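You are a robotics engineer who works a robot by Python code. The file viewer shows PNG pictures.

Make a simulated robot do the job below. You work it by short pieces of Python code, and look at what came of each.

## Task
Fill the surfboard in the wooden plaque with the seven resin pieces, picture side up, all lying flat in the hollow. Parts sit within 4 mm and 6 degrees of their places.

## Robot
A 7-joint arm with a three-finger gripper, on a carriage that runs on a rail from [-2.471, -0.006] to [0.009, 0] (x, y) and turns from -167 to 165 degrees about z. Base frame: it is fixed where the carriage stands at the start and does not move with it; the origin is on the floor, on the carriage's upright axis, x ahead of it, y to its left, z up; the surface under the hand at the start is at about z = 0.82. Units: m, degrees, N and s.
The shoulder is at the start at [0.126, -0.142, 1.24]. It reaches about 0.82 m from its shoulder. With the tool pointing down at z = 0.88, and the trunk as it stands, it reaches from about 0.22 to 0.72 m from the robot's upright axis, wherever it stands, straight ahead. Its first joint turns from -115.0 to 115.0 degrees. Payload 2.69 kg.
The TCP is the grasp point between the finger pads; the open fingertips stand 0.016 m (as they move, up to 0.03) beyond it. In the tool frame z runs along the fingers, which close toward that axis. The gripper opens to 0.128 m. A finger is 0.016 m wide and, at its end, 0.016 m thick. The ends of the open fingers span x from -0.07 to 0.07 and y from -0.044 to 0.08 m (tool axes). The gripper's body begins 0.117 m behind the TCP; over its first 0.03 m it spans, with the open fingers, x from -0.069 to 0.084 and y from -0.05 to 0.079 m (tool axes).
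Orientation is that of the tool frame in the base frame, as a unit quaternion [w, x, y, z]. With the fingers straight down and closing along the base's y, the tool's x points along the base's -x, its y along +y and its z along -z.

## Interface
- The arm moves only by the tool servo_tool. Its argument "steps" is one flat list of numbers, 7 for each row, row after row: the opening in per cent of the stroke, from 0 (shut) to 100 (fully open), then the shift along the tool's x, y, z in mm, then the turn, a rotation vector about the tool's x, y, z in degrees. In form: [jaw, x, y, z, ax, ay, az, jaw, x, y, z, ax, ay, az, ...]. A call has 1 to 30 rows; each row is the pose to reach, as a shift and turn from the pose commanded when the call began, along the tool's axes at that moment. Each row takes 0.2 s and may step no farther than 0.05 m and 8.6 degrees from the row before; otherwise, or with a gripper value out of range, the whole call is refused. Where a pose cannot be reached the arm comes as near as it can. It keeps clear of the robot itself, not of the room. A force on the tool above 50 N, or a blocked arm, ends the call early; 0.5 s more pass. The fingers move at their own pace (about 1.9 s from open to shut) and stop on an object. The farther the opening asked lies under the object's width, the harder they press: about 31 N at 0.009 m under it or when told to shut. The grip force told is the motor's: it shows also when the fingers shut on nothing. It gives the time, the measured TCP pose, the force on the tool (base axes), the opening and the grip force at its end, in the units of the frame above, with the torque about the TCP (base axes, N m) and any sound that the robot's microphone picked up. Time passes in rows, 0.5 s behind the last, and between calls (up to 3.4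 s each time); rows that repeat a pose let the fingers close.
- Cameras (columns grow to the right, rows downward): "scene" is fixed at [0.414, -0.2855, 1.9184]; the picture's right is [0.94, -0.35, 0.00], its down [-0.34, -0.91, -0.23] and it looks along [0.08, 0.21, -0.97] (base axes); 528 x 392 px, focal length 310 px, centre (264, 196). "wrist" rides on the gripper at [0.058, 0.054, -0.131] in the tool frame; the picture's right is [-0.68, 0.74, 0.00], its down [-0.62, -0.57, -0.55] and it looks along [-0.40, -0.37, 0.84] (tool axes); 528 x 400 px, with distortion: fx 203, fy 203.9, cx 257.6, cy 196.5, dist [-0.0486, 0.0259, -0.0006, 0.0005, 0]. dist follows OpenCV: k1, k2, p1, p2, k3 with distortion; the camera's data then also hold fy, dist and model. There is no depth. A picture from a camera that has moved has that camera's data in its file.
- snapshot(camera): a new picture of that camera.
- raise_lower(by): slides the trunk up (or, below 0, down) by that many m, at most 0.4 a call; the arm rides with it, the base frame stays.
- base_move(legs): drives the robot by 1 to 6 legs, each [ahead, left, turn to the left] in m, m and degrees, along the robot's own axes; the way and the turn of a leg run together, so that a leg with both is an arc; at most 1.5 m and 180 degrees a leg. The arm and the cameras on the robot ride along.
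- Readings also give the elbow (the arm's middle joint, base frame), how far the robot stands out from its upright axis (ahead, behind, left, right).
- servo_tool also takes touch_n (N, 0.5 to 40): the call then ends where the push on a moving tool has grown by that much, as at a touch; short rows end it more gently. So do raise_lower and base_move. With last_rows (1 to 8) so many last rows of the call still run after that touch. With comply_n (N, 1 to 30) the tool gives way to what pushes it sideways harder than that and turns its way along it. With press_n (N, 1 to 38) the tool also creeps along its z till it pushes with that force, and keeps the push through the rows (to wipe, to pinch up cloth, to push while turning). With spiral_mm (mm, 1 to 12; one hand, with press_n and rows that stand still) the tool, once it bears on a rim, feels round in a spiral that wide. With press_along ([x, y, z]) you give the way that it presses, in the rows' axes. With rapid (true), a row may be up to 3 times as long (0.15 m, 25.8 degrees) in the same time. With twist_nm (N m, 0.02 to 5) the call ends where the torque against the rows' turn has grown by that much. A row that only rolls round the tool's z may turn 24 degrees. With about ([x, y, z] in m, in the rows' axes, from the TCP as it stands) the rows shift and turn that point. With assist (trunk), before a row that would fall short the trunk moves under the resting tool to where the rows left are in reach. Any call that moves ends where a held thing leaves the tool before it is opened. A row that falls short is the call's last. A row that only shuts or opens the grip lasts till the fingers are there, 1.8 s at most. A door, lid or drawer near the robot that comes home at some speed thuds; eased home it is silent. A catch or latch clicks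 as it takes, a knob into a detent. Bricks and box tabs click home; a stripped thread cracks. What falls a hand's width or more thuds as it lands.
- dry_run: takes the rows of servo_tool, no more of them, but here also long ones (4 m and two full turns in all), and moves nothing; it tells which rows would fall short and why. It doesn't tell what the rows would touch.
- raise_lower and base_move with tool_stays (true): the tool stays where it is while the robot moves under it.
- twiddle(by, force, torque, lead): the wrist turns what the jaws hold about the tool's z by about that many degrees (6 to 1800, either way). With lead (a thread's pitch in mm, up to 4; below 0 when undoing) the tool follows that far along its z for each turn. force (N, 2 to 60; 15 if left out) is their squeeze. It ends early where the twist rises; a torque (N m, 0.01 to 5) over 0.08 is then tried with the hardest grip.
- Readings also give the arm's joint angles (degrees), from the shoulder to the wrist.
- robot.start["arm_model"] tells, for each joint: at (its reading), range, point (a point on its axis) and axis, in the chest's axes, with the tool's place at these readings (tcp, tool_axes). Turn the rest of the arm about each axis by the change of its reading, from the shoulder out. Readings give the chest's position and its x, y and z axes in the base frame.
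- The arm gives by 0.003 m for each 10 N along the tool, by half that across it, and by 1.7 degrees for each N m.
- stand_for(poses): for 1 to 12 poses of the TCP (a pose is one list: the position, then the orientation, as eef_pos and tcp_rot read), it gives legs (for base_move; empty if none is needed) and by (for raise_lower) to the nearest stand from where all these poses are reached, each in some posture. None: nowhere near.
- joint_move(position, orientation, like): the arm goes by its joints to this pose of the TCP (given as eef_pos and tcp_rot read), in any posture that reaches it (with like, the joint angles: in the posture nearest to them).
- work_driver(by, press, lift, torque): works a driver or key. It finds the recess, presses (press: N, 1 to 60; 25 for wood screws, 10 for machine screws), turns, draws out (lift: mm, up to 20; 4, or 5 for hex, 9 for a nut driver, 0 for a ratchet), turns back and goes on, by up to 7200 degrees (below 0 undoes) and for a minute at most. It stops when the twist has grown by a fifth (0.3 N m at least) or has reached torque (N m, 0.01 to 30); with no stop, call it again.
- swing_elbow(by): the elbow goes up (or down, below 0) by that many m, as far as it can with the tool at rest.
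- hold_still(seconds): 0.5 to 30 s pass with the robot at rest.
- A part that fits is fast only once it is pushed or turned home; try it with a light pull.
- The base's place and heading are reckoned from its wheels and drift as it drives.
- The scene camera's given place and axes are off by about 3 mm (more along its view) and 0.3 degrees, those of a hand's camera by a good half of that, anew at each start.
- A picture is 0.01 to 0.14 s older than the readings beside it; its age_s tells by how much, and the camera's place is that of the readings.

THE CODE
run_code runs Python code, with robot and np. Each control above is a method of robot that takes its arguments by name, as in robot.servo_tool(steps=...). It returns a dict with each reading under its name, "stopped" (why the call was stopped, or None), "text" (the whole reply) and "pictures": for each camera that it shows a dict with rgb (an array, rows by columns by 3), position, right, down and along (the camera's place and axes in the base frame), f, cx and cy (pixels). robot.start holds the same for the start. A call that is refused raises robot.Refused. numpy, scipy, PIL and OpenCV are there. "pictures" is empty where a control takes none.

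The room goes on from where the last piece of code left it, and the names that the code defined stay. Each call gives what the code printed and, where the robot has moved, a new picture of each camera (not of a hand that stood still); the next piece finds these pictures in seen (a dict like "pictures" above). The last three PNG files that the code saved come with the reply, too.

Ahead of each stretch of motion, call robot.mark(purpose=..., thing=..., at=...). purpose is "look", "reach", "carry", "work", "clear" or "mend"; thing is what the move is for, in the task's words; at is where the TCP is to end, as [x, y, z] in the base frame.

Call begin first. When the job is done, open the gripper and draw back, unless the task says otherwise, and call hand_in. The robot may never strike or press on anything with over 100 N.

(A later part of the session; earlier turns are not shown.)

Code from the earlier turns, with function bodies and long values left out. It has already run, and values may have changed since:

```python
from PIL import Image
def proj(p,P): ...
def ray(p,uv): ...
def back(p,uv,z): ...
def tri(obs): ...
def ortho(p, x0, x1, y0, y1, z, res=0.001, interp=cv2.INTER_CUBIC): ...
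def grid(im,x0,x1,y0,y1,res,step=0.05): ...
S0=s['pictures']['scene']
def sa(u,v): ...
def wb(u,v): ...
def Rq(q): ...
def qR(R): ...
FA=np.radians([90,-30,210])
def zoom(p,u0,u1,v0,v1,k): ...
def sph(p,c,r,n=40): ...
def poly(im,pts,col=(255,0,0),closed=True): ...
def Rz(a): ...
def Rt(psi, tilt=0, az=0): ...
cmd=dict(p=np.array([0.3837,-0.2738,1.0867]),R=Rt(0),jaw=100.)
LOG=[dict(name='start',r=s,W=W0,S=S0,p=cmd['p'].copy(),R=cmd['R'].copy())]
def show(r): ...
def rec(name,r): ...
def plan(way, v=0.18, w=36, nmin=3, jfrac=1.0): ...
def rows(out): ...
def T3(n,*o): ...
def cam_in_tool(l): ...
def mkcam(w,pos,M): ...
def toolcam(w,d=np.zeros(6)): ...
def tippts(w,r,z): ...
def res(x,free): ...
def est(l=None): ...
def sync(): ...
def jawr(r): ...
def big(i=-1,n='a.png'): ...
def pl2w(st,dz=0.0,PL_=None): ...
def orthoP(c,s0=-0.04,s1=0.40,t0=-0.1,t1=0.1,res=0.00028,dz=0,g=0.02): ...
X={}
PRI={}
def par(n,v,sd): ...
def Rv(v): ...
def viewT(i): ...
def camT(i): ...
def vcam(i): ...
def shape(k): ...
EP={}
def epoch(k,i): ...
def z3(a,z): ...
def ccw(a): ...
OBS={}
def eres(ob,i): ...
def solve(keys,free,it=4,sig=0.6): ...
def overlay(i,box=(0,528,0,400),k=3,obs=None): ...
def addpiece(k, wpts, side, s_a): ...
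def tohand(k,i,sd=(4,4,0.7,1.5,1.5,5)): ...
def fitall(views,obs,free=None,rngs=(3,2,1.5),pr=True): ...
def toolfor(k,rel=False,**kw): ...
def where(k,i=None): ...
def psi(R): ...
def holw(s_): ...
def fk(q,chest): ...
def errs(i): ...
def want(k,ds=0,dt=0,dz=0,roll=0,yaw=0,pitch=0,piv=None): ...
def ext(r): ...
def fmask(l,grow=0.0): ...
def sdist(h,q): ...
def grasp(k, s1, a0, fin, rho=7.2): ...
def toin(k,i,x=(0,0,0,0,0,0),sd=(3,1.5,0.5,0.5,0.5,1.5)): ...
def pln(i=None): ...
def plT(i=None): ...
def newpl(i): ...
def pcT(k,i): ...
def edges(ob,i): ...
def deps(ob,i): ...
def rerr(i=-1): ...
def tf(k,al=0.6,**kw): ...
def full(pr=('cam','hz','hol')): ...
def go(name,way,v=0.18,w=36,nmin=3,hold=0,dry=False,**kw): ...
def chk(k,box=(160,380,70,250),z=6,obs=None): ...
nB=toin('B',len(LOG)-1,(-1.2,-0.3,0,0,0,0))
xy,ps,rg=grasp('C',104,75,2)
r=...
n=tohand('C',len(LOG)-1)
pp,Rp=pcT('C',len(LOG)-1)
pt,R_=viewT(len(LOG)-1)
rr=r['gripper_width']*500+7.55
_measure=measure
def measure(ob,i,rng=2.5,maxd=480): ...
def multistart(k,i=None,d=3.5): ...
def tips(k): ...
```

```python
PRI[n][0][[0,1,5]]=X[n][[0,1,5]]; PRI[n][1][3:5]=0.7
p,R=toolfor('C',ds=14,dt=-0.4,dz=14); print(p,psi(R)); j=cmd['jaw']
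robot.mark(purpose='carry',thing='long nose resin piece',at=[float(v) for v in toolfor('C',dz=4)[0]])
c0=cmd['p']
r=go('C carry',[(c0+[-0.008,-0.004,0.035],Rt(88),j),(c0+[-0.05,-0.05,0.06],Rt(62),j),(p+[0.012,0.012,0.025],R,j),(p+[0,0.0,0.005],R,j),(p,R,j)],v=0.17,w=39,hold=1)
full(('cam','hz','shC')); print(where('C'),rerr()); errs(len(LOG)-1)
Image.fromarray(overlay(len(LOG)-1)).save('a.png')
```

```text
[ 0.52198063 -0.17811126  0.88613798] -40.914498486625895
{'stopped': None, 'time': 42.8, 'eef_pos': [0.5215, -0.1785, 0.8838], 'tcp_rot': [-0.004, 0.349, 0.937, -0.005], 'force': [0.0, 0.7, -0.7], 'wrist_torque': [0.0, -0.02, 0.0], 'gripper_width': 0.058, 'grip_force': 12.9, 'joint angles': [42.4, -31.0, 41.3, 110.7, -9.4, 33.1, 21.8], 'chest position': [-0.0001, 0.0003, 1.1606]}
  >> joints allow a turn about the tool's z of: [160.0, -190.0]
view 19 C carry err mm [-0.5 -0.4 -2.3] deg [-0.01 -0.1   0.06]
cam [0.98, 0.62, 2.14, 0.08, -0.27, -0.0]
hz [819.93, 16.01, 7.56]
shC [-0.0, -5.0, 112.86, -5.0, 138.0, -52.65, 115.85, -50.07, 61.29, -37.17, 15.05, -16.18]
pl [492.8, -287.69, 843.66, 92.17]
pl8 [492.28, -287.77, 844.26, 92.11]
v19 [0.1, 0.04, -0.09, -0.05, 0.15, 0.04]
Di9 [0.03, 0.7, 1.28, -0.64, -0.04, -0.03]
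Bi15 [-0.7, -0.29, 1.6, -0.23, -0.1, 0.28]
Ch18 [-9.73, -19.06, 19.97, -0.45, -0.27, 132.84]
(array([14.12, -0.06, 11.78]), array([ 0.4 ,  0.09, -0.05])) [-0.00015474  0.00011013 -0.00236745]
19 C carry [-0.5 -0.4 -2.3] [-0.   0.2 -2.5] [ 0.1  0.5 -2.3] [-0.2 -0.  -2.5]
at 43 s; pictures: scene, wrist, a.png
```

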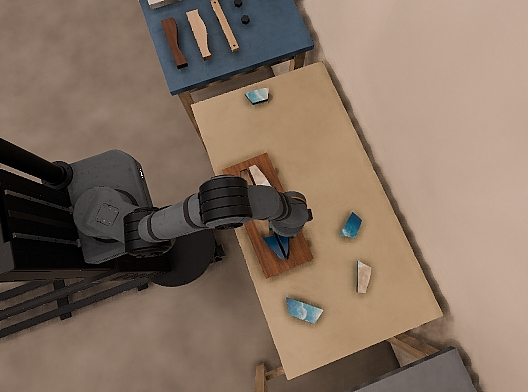

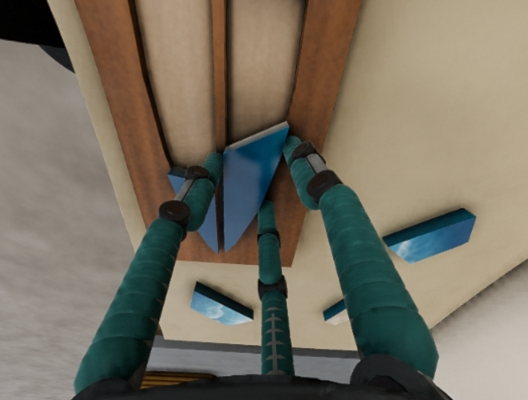

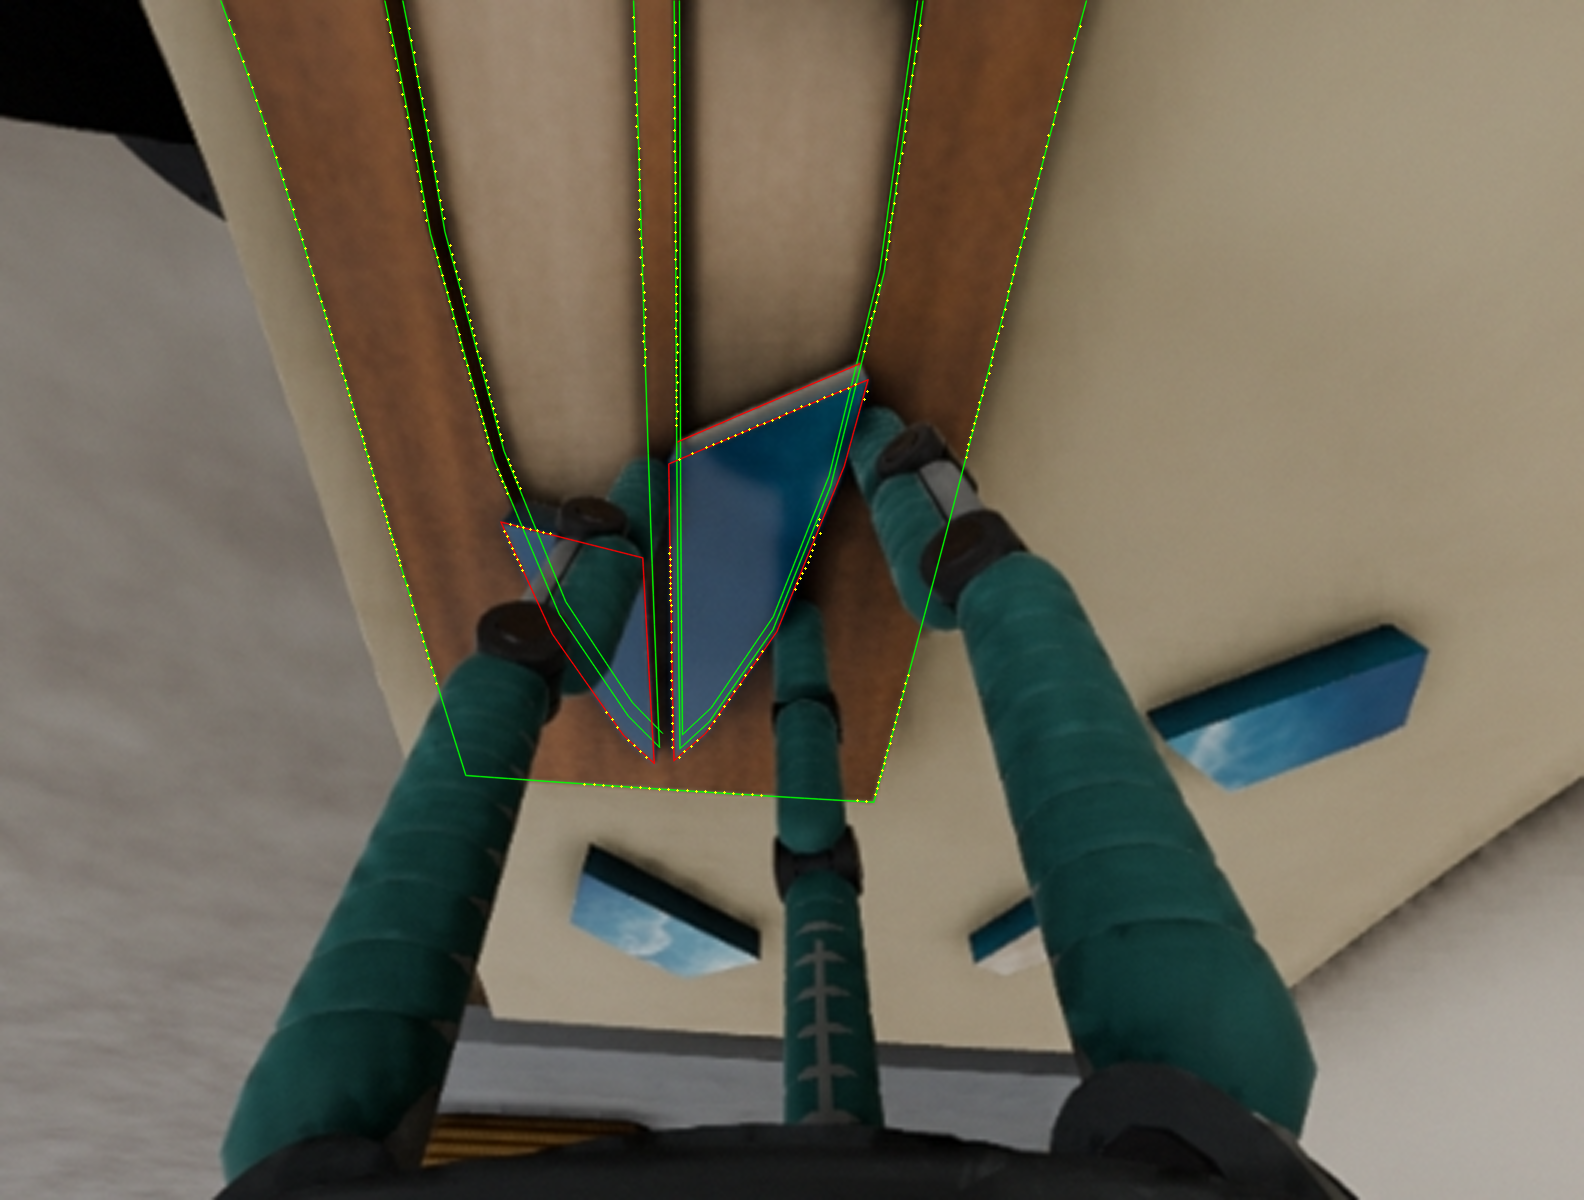

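```python
al=0.3
way=[tf('C',al,ds=14,dt=-0.3,dz=9),tf('C',al,ds=13.5,dt=-0.3,dz=4.8),tf('C',al,ds=2,dt=0.35,dz=4.7),tf('C',al,ds=-1.0,dt=0.55,dz=4.7)]
r=go('C in',way,v=0.012,w=8,touch_n=5); chk('C',(160,380,90,270))
c=vcam(19)
for a,b in [((1428,652),(1392,624)),((591,867),(591,845)),((760,959),(760,934))]:
    P=back(c,wb(*a),0.836)[0]; hs=np.arange(10,25,0.1); print(hs[np.argmin([np.linalg.norm(proj(c,P-[0,0,h/1000])-wb(*b)) for h in hs])])
```

```text
{'stopped': None, 'time': 45.7, 'eef_pos': [0.5225, -0.1937, 0.877], 'tcp_rot': [-0.004, 0.348, 0.937, -0.005], 'force': [-0.8, 0.7, -1.1], 'wrist_torque': [0.0, 0.04, 0.0], 'gripper_width': 0.058, 'grip_force': 13.2, 'joint angles': [43.4, -30.0, 42.9, 109.5, -9.3, 32.6, 19.9], 'chest position': [-0.0, 0.0003, 1.1606]}
  >> joints allow a turn about the tool's z of: [160.0, -190.0]
view 20 C in err mm [ 0.8 -0.5 -1.4] deg [-0.11  0.27  0.07]
rms px 0.196
v20 [-0.75, 0.09, -0.2, -0.01, 0.11, 0.01] +- 
Ch18 [-9.54, -18.6, 19.39, -0.34, -0.13, 132.5] +- [0.16, 0.23, 0.44, 0.65, 0.42, 0.15]
C at (array([-0.15,  0.59,  5.58]), array([ 0.44,  0.24, -0.33]))
20 C in [ 0.8 -0.5 -1.4] [ 0.2  1.  -1.3] [-0.2  0.6 -1.7] [-0.2  0.3 -1.6]
15.999999999999979
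11.599999999999994
14.699999999999983
at 46 s; pictures: scene, wrist, a.png, b.png
```

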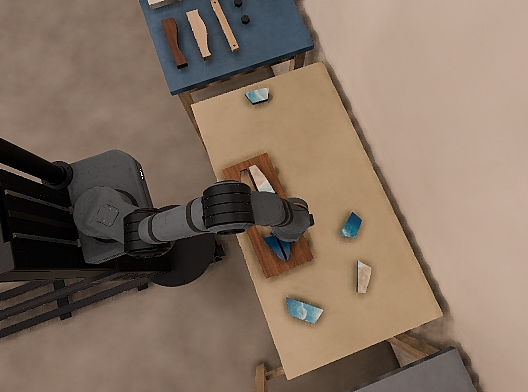

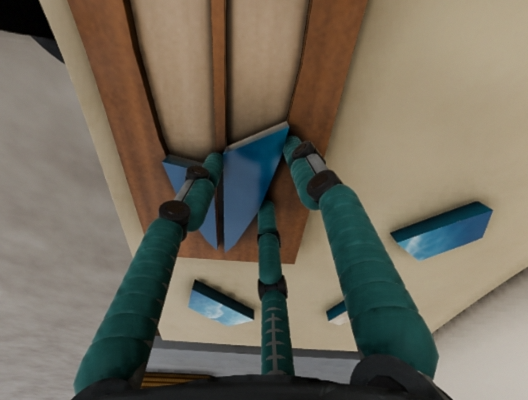

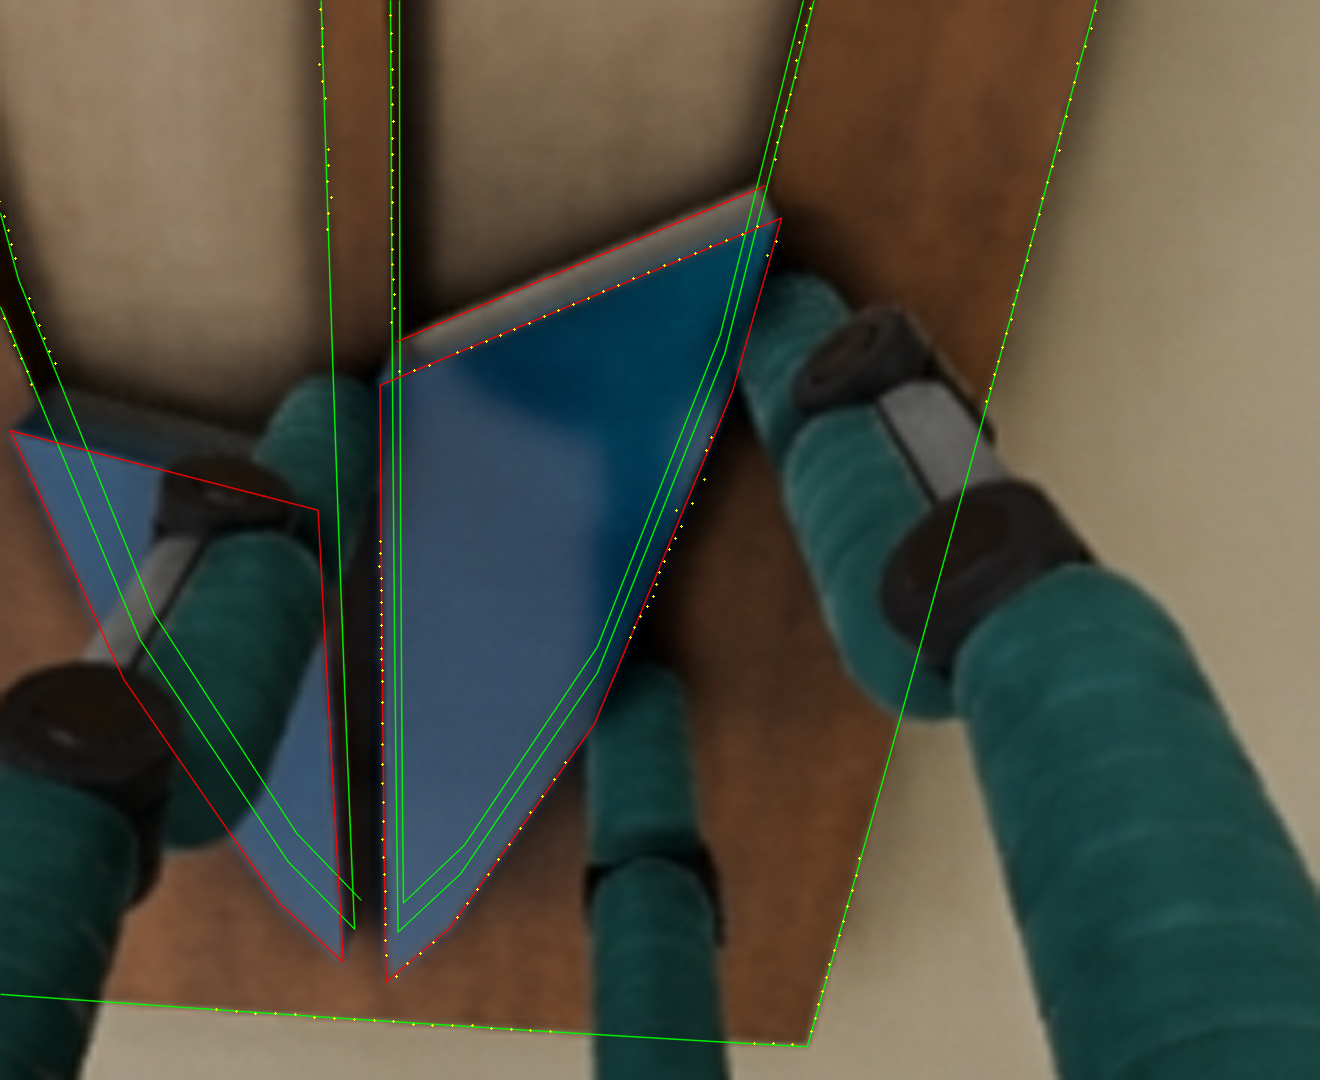

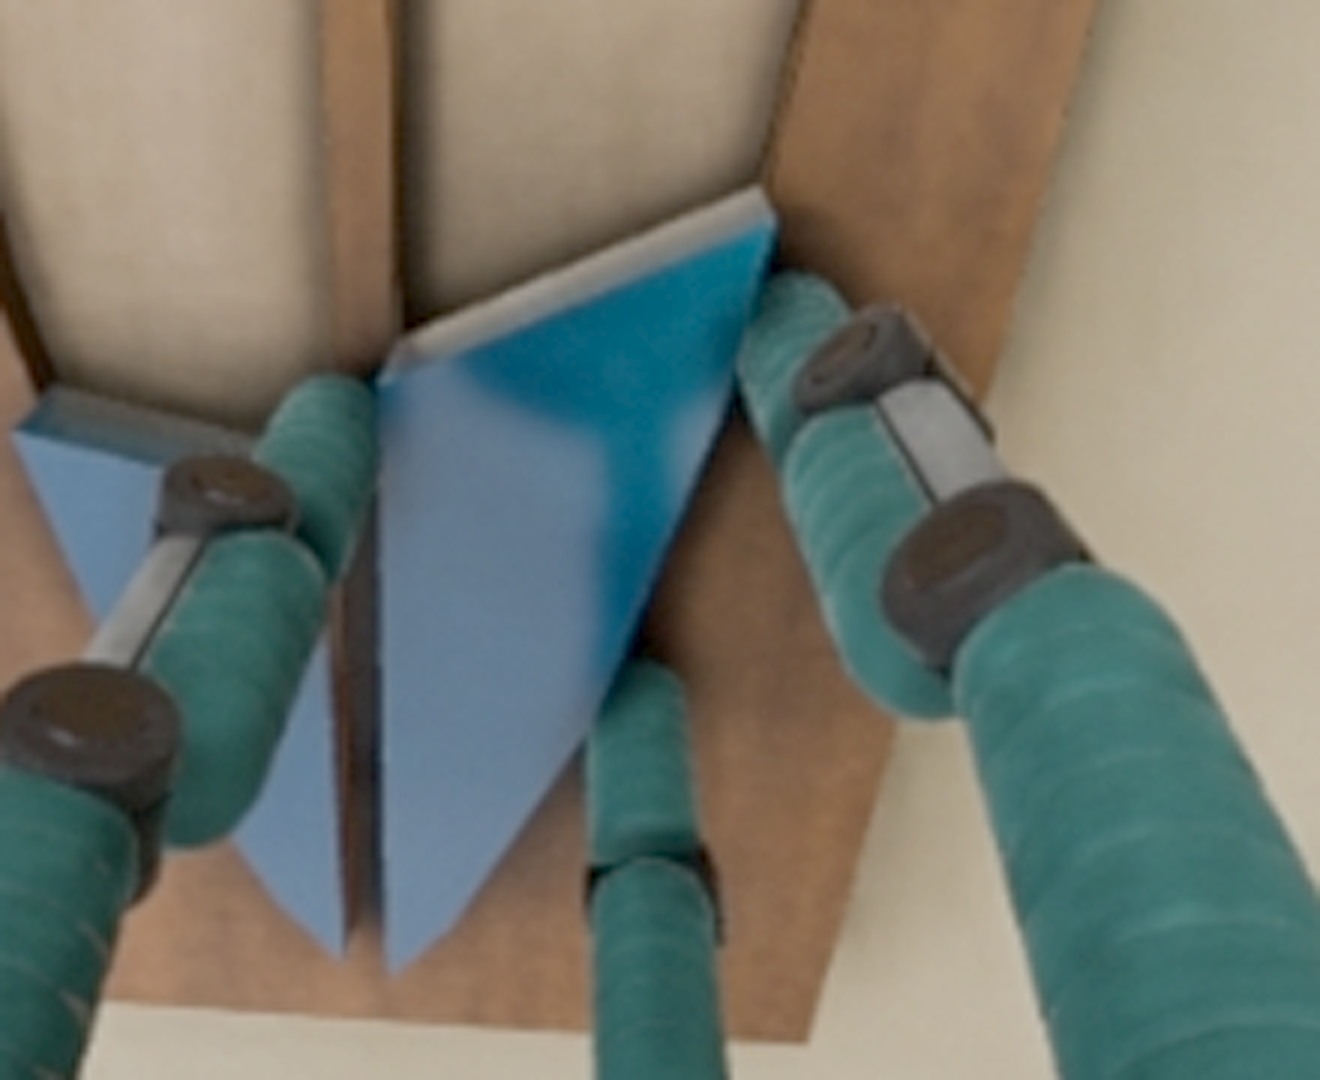

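```python
robot.mark(purpose='clear',thing='long nose resin piece',at=[float(v) for v in cmd['p']+[0,0,0.03]])
r=go('C open',[(cmd['p'],cmd['R'],55)],nmin=1); nC=toin('C',len(LOG)-1,(-0.5,0.5,1.2,0,0,0),sd=(3,1.5,1,1,1,1.5))
fitall([len(LOG)-1],['P','C'],free=['v%d'%(len(LOG)-1),nC])
b=(0.68,0.81,-0.32,-0.19)
o1=np.hstack([grid(ortho(c,*b,0.836,0.00025),*b,0.00025,0.02)[:515,:515] for c in (vcam(20),vcam(14),S0)])
b=(0.65,0.78,-0.49,-0.36)
o2=np.hstack([grid(ortho(c,*b,0.836,0.00025),*b,0.00025,0.02)[:515,:515] for c in (vcam(2),vcam(0),S0)])
b=(0.43,0.56,-0.52,-0.39)
o3=np.hstack([grid(ortho(c,*b,0.836,0.00025),*b,0.00025,0.02)[:515,:515] for c in (vcam(1),vcam(19),S0)])
Image.fromarray(np.vstack([o1,o2,o3])).save('a.png')
```

```text
{'stopped': None, 'time': 46.9, 'eef_pos': [0.5225, -0.1937, 0.8768], 'tcp_rot': [-0.004, 0.348, 0.937, -0.005], 'force': [0.3, 1.0, 0.8], 'wrist_torque': [0.03, 0.0, -0.01], 'gripper_width': 0.0704, 'grip_force': 0.1, 'joint angles': [43.3, -29.9, 42.9, 109.5, -9.3, 32.6, 19.9], 'chest position': [-0.0001, 0.0003, 1.1606]}
  >> mean force: [0.01, -0.26, -0.19]
  >> joints allow a turn about the tool's z of: [160.0, -190.0]
view 21 C open err mm [ 0.8 -0.5 -1.6] deg [-0.11  0.27  0.07]
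rms px 0.193
v21 [-0.7, -0.01, -0.28, 0.0, 0.16, -0.0] +- 
Ci21 [-0.58, 0.52, 2.43, -0.01, 0.39, -0.03] +- [0.4, 0.12, 0.44, 0.86, 0.43, 0.13]
at 47 s; pictures: scene, wrist, a.png
```

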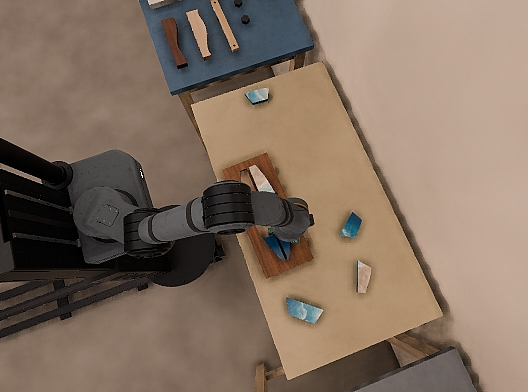

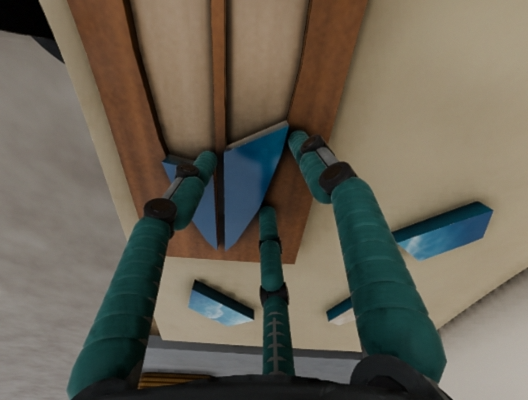

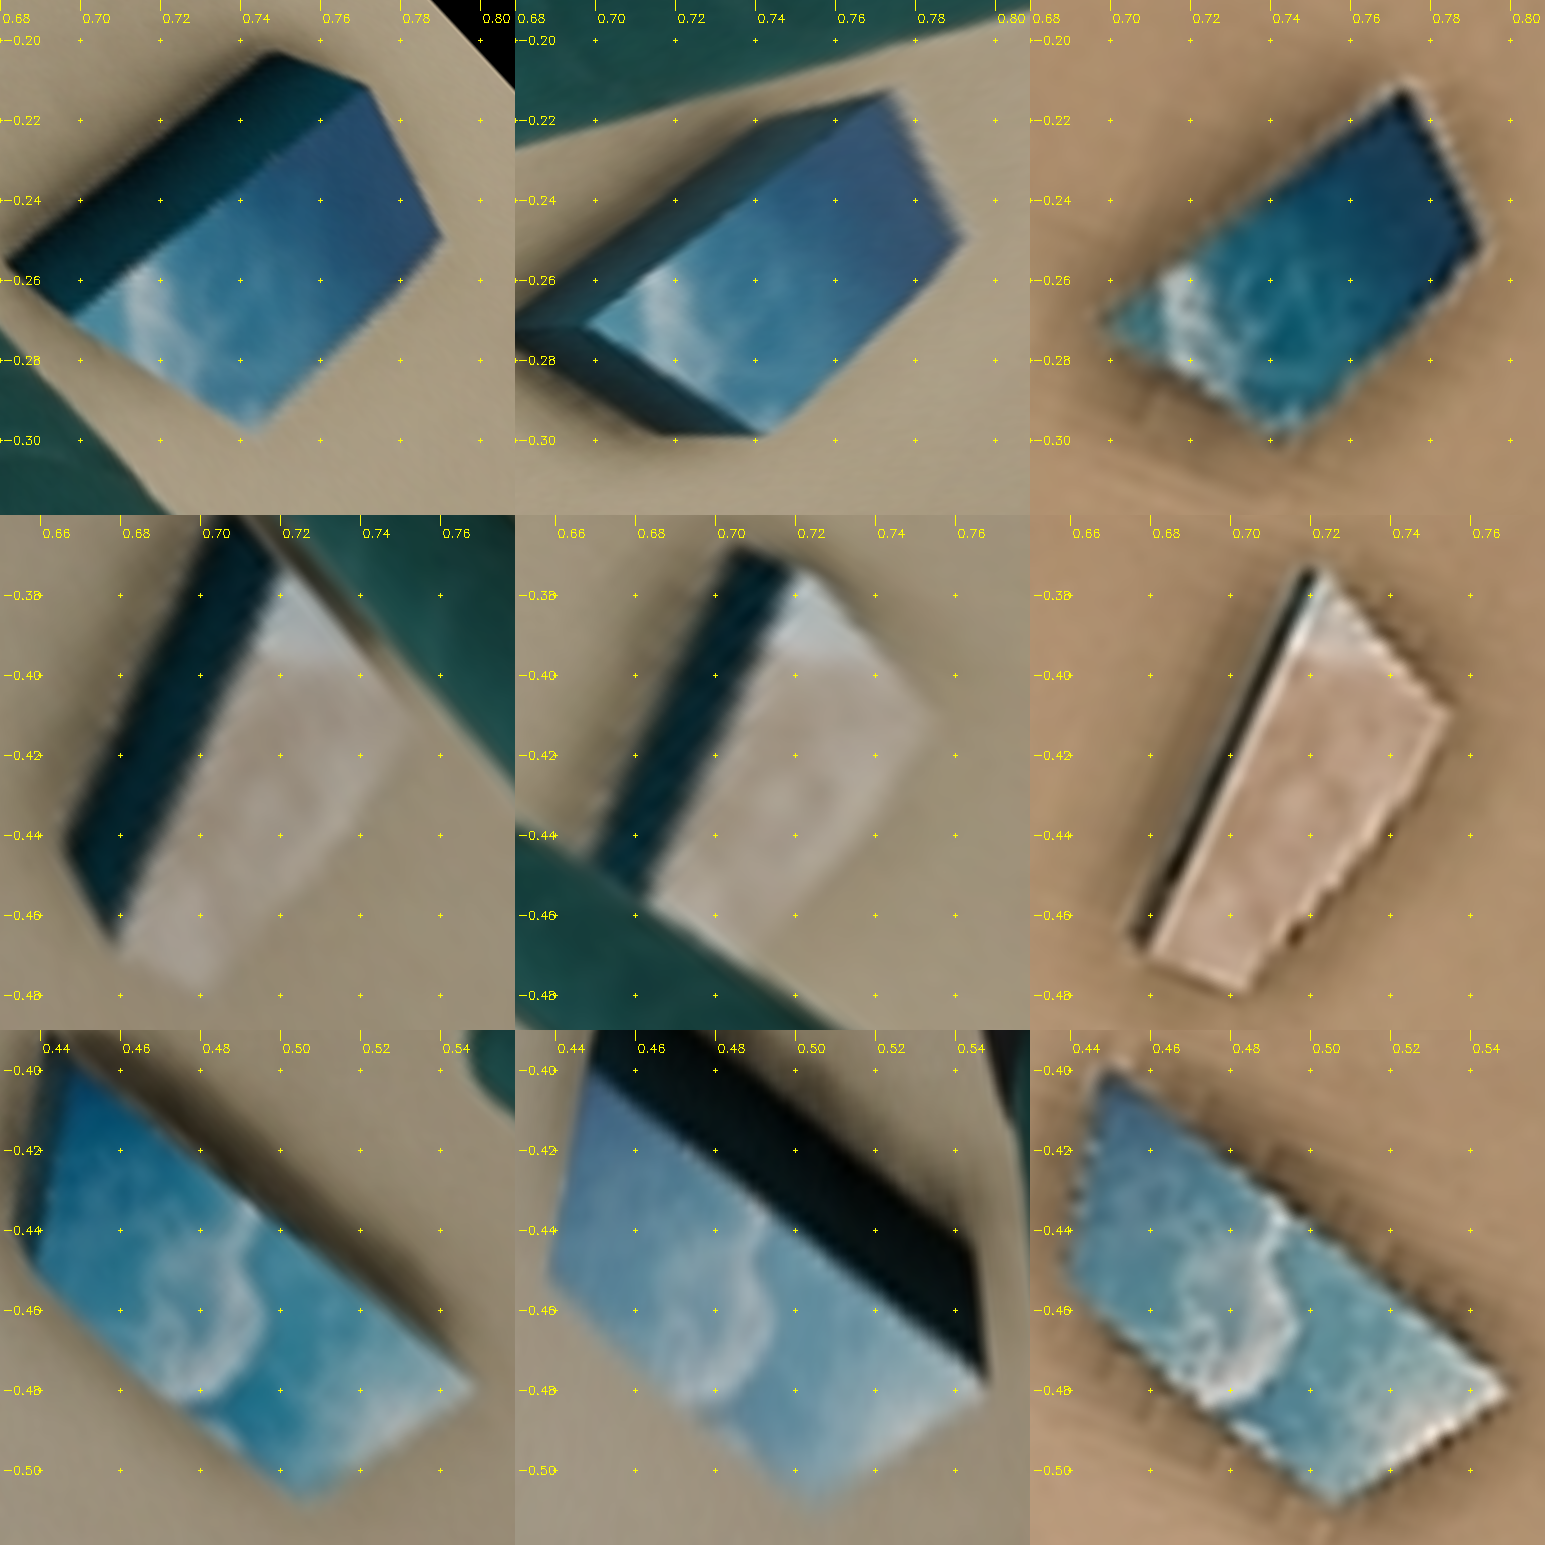

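```python
def frompl(a,b,side,s_a,pts):
    a=np.array(a,float);u=np.array(b)-a;u/=np.linalg.norm(u);v_=np.array([-u[1],u[0]])
    return [a+(s_-s_a)*u+(t_-5*side)*v_ for s_,t_ in pts]
a_,b_=(721.5,-373),(678.5,-468.5); addpiece('F',[a_,b_,(702,-479),*frompl(a_,b_,1,251,[(301,45.7)]),(755,-410)],1,251)
a_,b_=(773,-212.3),(697.8,-270.4); addpiece('E',[a_,b_,(742.8,-298.5),*frompl(a_,b_,1,93,[(116,49.9)]),(791.5,-250)],1,93)
a_,b_=(448.5,-400.3),(549,-479.7); addpiece('G',[a_,b_,(505.5,-510),*frompl(a_,b_,-1,113.5,[(173,-55.7)]),(438.5,-450.5)],-1,113.5)
def pcw(k,s_,t_):
    p,R=pcT(k,len(LOG)-1); return (p+R@[s_,t_,0])/1000
edge=(pcw('F',282,48.3)+pcw('F',321,40))/2; dout=np.array([np.cos(np.radians(-36)),np.sin(np.radians(-36)),0])
M0=edge+dout*0.019; M0[2]=0.820+0.005+0.0076; mt=np.array([0.0115*np.cos(np.radians(30)),0.0115*np.sin(np.radians(30)),0.0241])
def hook(M,tilt,ps=-6,j=24): R=Rt(ps,tilt,-33); return (M-R@mt,R,j)
print(M0)
for tilt in (24,26,28,30,32):
    print(tilt,end=' '); go('t',[(cmd['p']+[0,0,0.03],cmd['R'],55),hook(M0+[0,0,0.035],tilt),hook(M0,tilt)],dry=True)
```

```text
F [[251.0, 5.0], [355.7, 5.0], [355.7, 30.7], [301.0, 45.7], [271.0, 50.7]] -114.24021718965817
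E [[93.0, 5.0], [188.0, 5.0], [169.6, 54.7], [116.0, 49.9], [101.4, 46.1]] -142.3100966726624
G [[113.5, -5.0], [241.6, -5.0], [226.2, -55.7], [173.0, -55.7], [136.8, -50.6]] -38.31049067323647
[ 0.75183611 -0.44628899  0.8326    ]
24 DRY 17 would fall short: row 12, 13, 14, 15, 16, 17 (row 12: the arm is stretched; short by 0.03 m and 3.0 degrees; no clear posture reaches the last pose from here; it does with the tool turned by [-2.0, -15.0, 3.0] degrees about the base axes; with assist the robot looks for a place from which the rows are in reach)
26 DRY 17 would fall short: row 12, 13, 14, 15, 16, 17 (row 12: the arm is stretched; short by 0.017 m and 2.0 degrees; no clear posture reaches the last pose from here; it does with the tool turned by [-2.0, -15.0, 3.0] degrees about the base axes; with assist the robot looks for a place from which the rows are in reach)
28 DRY 17 would fall short: row 12, 13, 14, 15, 16, 17 (row 12: the arm is stretched; short by 0.004 m and 0.0 degrees; no clear posture reaches the last pose from here; it does with the tool turned by [-2.0, -14.0, 3.0] degrees about the base axes; with assist the robot looks for a place from which the rows are in reach)
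30 DRY 17 would fall short: row 13 (row 13: the arm is stretched; short by 0.006 m and 1.0 degrees; the last pose is in reach with the trunk moved by -0.05 m; with assist the robot looks for a place from which the rows are in reach)
32 DRY 17 every row is in reach
at 47 s; pictures: scene, wrist
```

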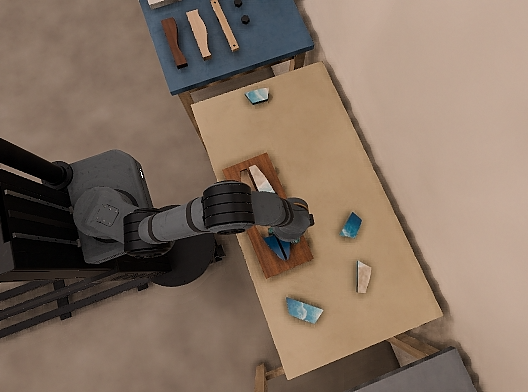

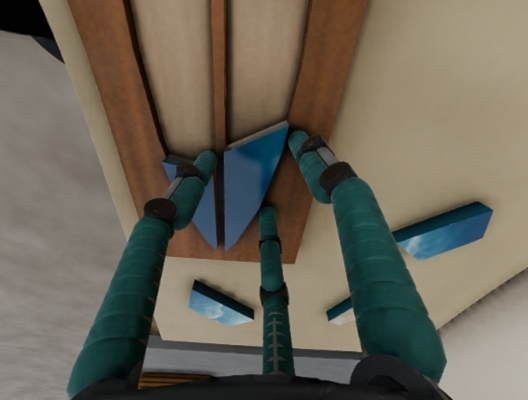

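```python
robot.mark(purpose='reach',thing='short tail resin piece',at=[float(v) for v in hook(M0,32)[0]])
r=go('F hook hover',[(cmd['p']+[0,0,0.03],cmd['R'],55),([0.555,-0.23,0.925],Rt(-35,7,-33),24),hook(M0+[-0.025,0.02,0.05],31),hook(M0+[0,0,0.025],32)],v=0.16,hold=1)
Image.fromarray(overlay(len(LOG)-1)).save('a.png'); errs(len(LOG)-1)
```

```text
{'stopped': None, 'time': 50.7, 'eef_pos': [0.7498, -0.4444, 0.8833], 'tcp_rot': [0.238, 0.049, 0.961, -0.135], 'force': [0.3, -0.7, 0.1], 'wrist_torque': [-0.04, -0.01, 0.03], 'gripper_width': 0.0302, 'grip_force': 0.0, 'joint angles': [40.1, -9.4, 79.1, 34.4, -12.1, 40.3, -34.1], 'chest position': [-0.0001, 0.0004, 1.1606]}
  >> joints allow a turn about the tool's z of: [220.0, -140.0]
view 22 F hook hover err mm [ 0.8  0.7 -0.8] deg [0.29 0.11 0.22]
22 F hook hover [ 0.8  0.7 -0.8] [-0.2  1.2 -3.2] [-0.4  1.4 -2.5] [ 0.3  1.  -2. ]
at 51 s; pictures: scene, wrist, a.png
```

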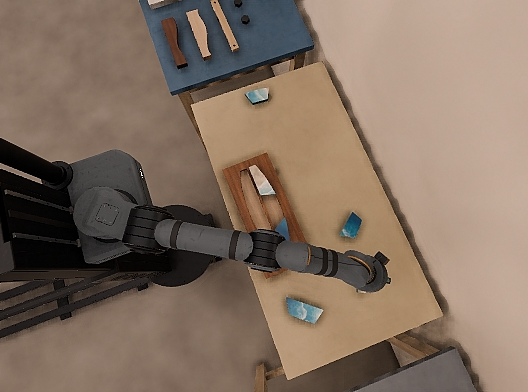

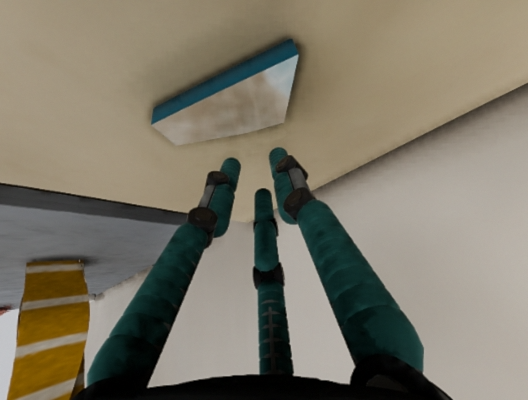

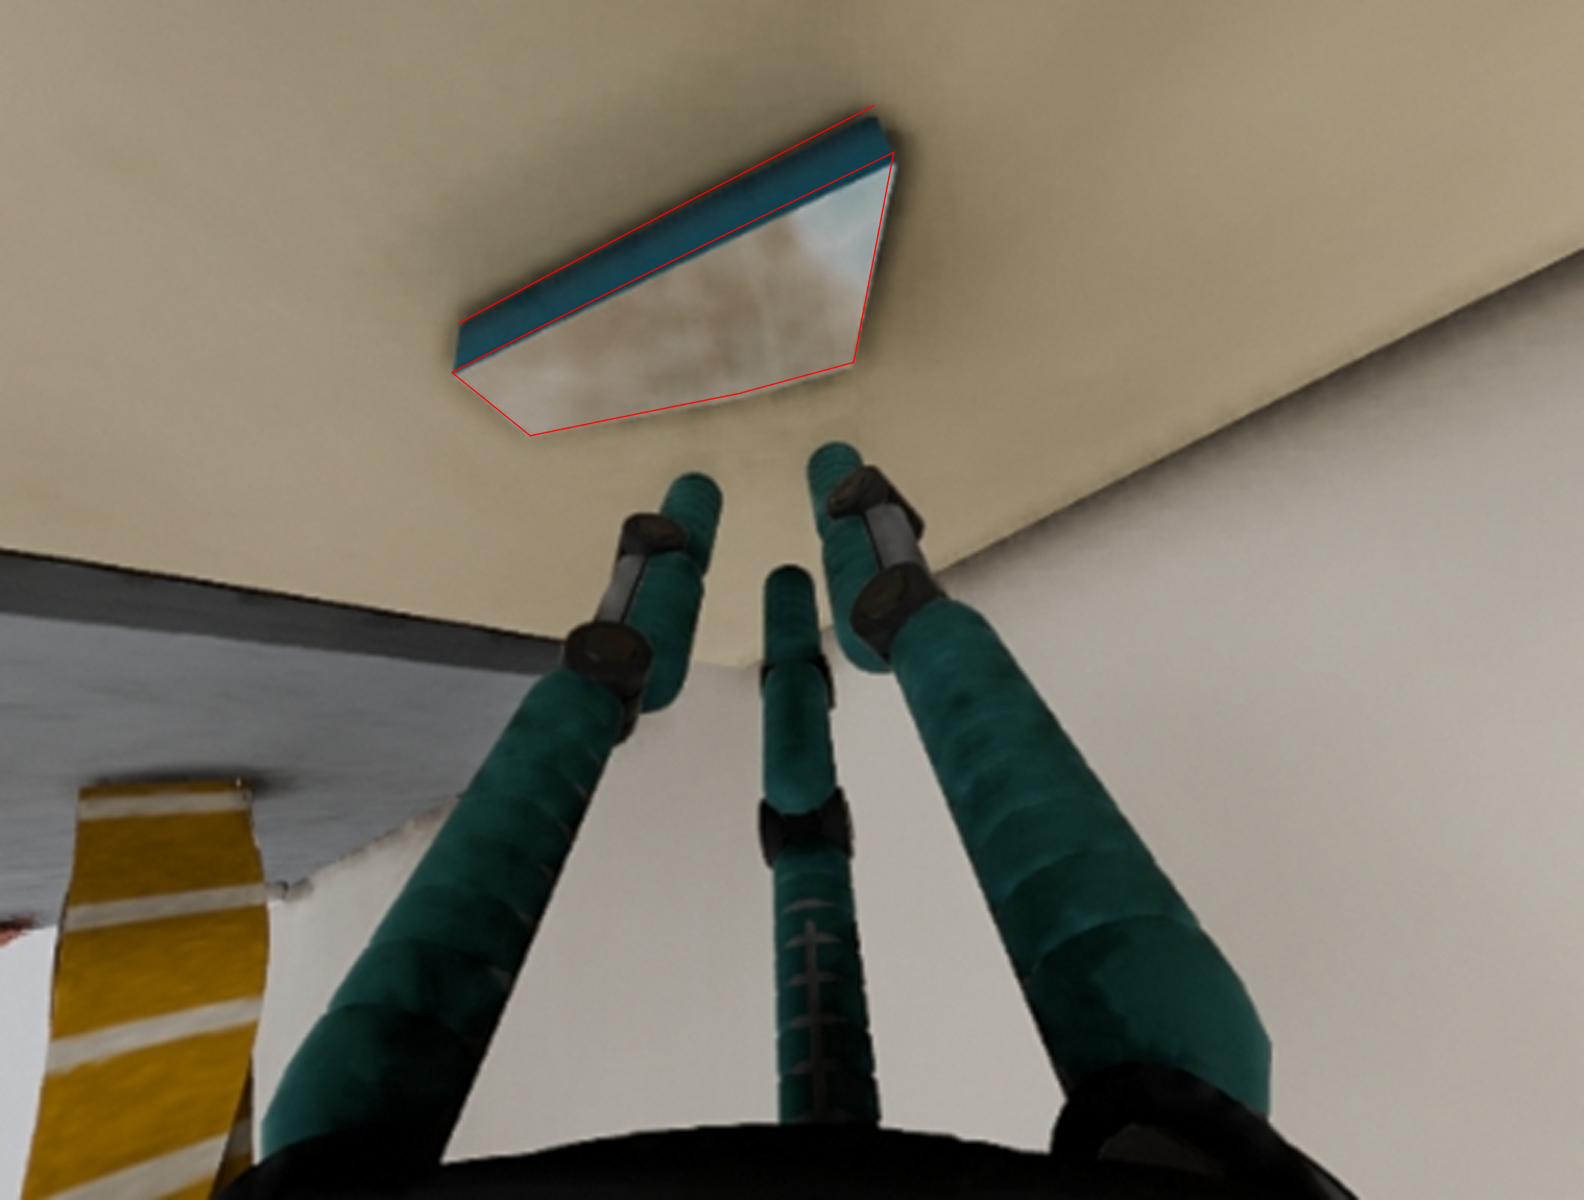

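```python
fitall([22],['F'],free=['shF','F0'],rngs=(4,3,2,1.5))
dp=np.array([np.cos(np.radians(150)),np.sin(np.radians(150)),0]); M1=M0+dp*0.112
xy,ps,rg=grasp('F',297,90,3); xy=xy+dp[:2]*0.104
robot.mark(purpose='work',thing='short tail resin piece, drawn into reach',at=[float(v) for v in hook(M1,13)[0]])
r=go('F drag',[hook(M0+[0,0,0.001],32),hook(M0+dp*0.015,30),hook(M1,13)],v=0.055,w=15)
EP['F']=EP['F'][:1]+[(23,'table','F1')]; par('F1',X['F0']+np.r_[dp[:2]*104,0],[6,6,6])
multistart('F'); fitall([23],['F'],free=['F1'])
Image.fromarray(overlay(len(LOG)-1)).save('a.png')
```

```text
rms px 0.088
shF [251.0, 5.0, 356.36, 5.0, 356.12, 30.43, 301.27, 46.39, 271.44, 50.56] +- 
F0 [720.12, -433.72, -114.97] +- [0.1, 0.19, 0.11]
F fingers [[297.0, 54.3], [264.4, -2.2], [329.6, -2.2]] r 37.6 a 90.0 xy [ 0.7145 -0.4202] psi 5.0 psi end -147.8 jaw 47.0 3.0371144851008955e-29
{'stopped': None, 'time': 54.0, 'eef_pos': [0.6592, -0.3922, 0.8575], 'tcp_rot': [0.095, 0.052, 0.992, -0.058], 'force': [0.6, -1.1, 0.4], 'wrist_torque': [0.01, 0.02, -0.03], 'gripper_width': 0.0302, 'grip_force': 0.1, 'joint angles': [41.8, -11.3, 70.5, 51.4, -15.0, 52.8, -37.9], 'chest position': [0.0002, 0.0002, 1.1606]}
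  >> joints allow a turn about the tool's z of: [220.0, -130.0]
view 23 F drag err mm [-0.2  1.7 -1.2] deg [-0.14  0.35 -0.04]
rms px 0.089
F1 [629.95, -380.24, -113.62] +- [0.05, 0.08, 0.09]
at 54 s; pictures: scene, wrist, a.png
```

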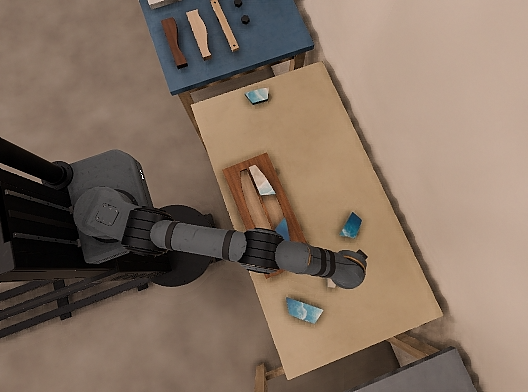

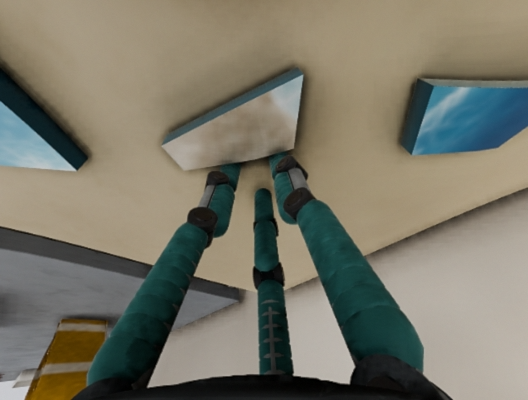

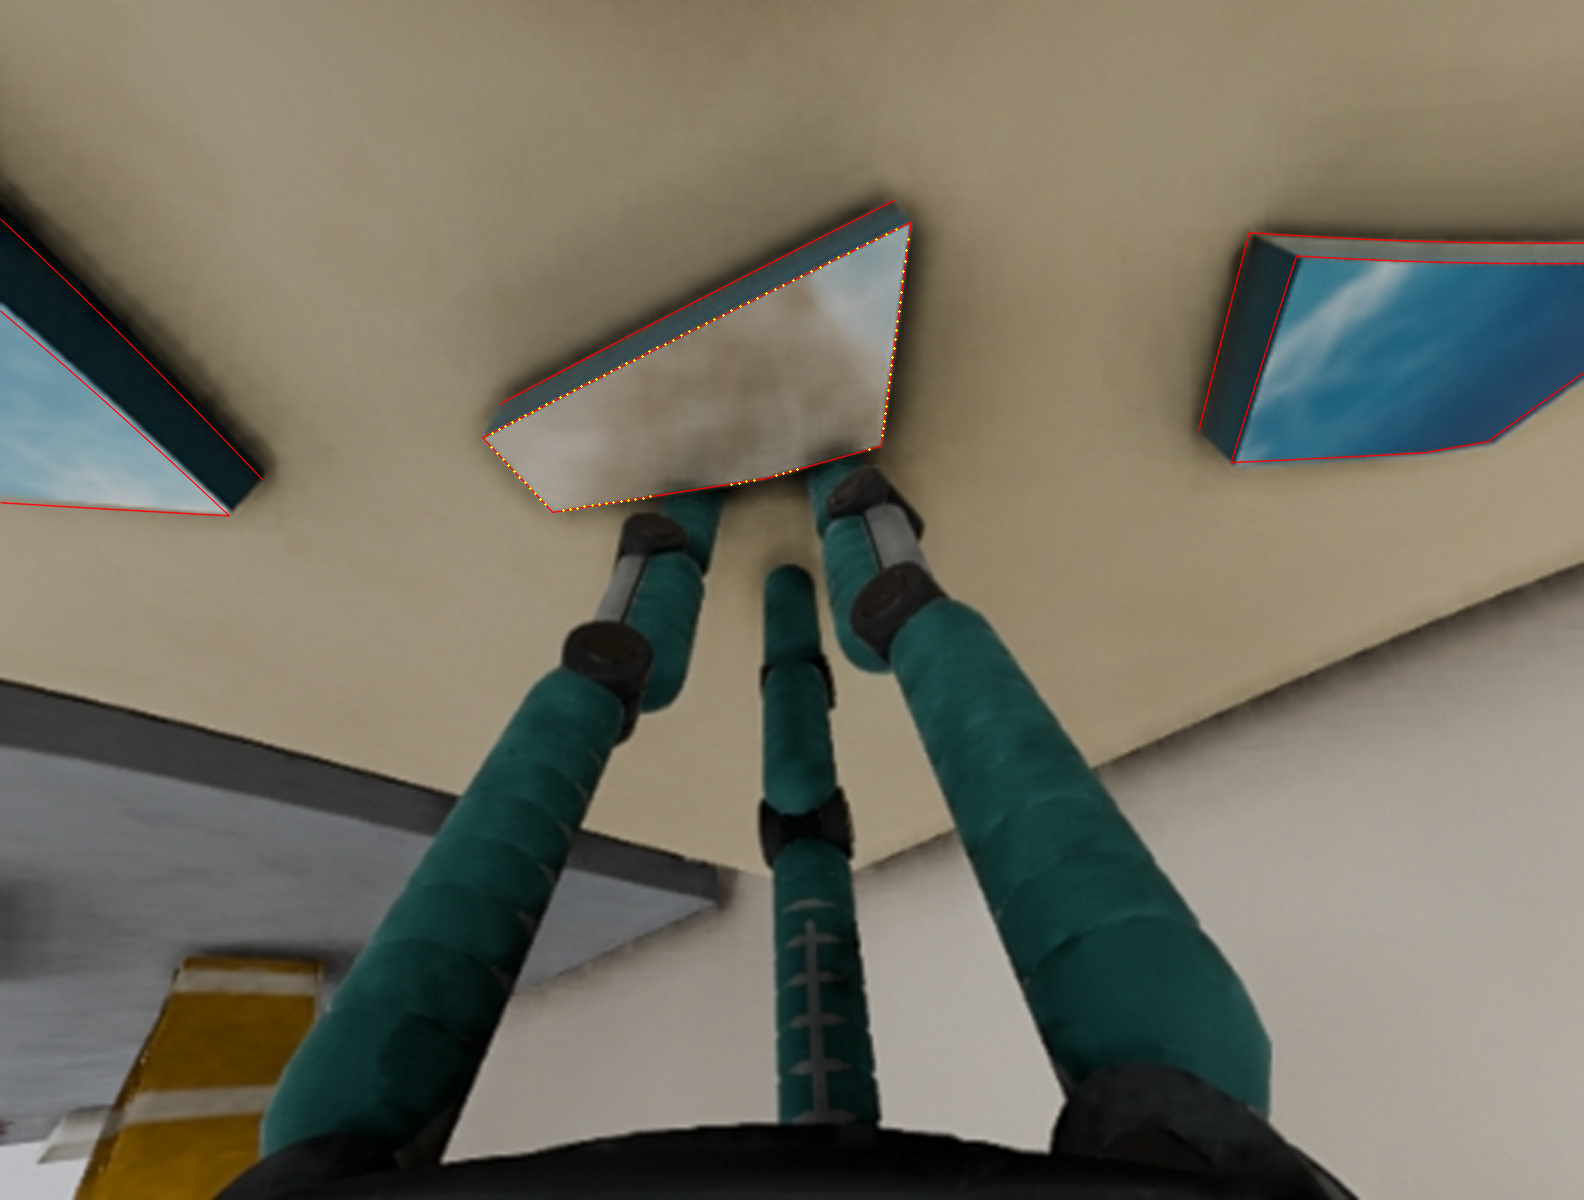

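```python
xy,ps,rg=grasp('F',297,90,3)
robot.mark(purpose='reach',thing='short tail resin piece',at=[float(xy[0]),float(xy[1]),0.859])
r=go('F down',[hook(M1-dp*0.003+[0,0,0.022],11),([xy[0]+0.004,xy[1]-0.003,0.884],Rt(ps-1,1,-33),68),([*xy,0.874],Rt(ps),68),([*xy,0.860],Rt(ps),68)],v=0.045,w=18)
fitall([len(LOG)-1],['F'],free=['F1']); errs(len(LOG)-1); tips('F')
Image.fromarray(overlay(len(LOG)-1,(160,380,90,270),5)).save('a.png')
```

```text
F fingers [[297.0, 54.3], [264.4, -2.2], [329.6, -2.2]] r 37.6 a 90.0 xy [ 0.624  -0.3669] psi 6.4 psi end -147.8 jaw 47.0 3.0371144851008955e-29
{'stopped': None, 'time': 56.8, 'eef_pos': [0.6237, -0.3667, 0.8568], 'tcp_rot': [0.003, -0.055, 0.998, 0.001], 'force': [0.2, 0.1, 0.7], 'wrist_torque': [-0.03, -0.03, 0.01], 'gripper_width': 0.0873, 'grip_force': 0.0, 'joint angles': [38.1, -6.4, 75.9, 37.2, -22.1, 78.9, -60.5], 'chest position': [-0.0, 0.0003, 1.1606]}
  >> joints allow a turn about the tool's z of: [240.0, -110.0]
view 24 F down err mm [-0.3  0.2 -3.2] deg [ 0.13 -0.34 -0.07]
rms px 0.202
F1 [628.69, -380.15, -113.64] +- [0.09, 0.13, 0.16]
24 F down [-0.3  0.2 -3.2] [-1.4 -0.4 -2.5] [-0.8  0.2 -2.7] [-0.9 -0.1 -2.9]
tips [[252.6, -8.3, -6.9], [341.2, -8.5, -7.2], [297.0, 68.4, -6.8]]
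at 57 s; pictures: scene, wrist, a.png
```

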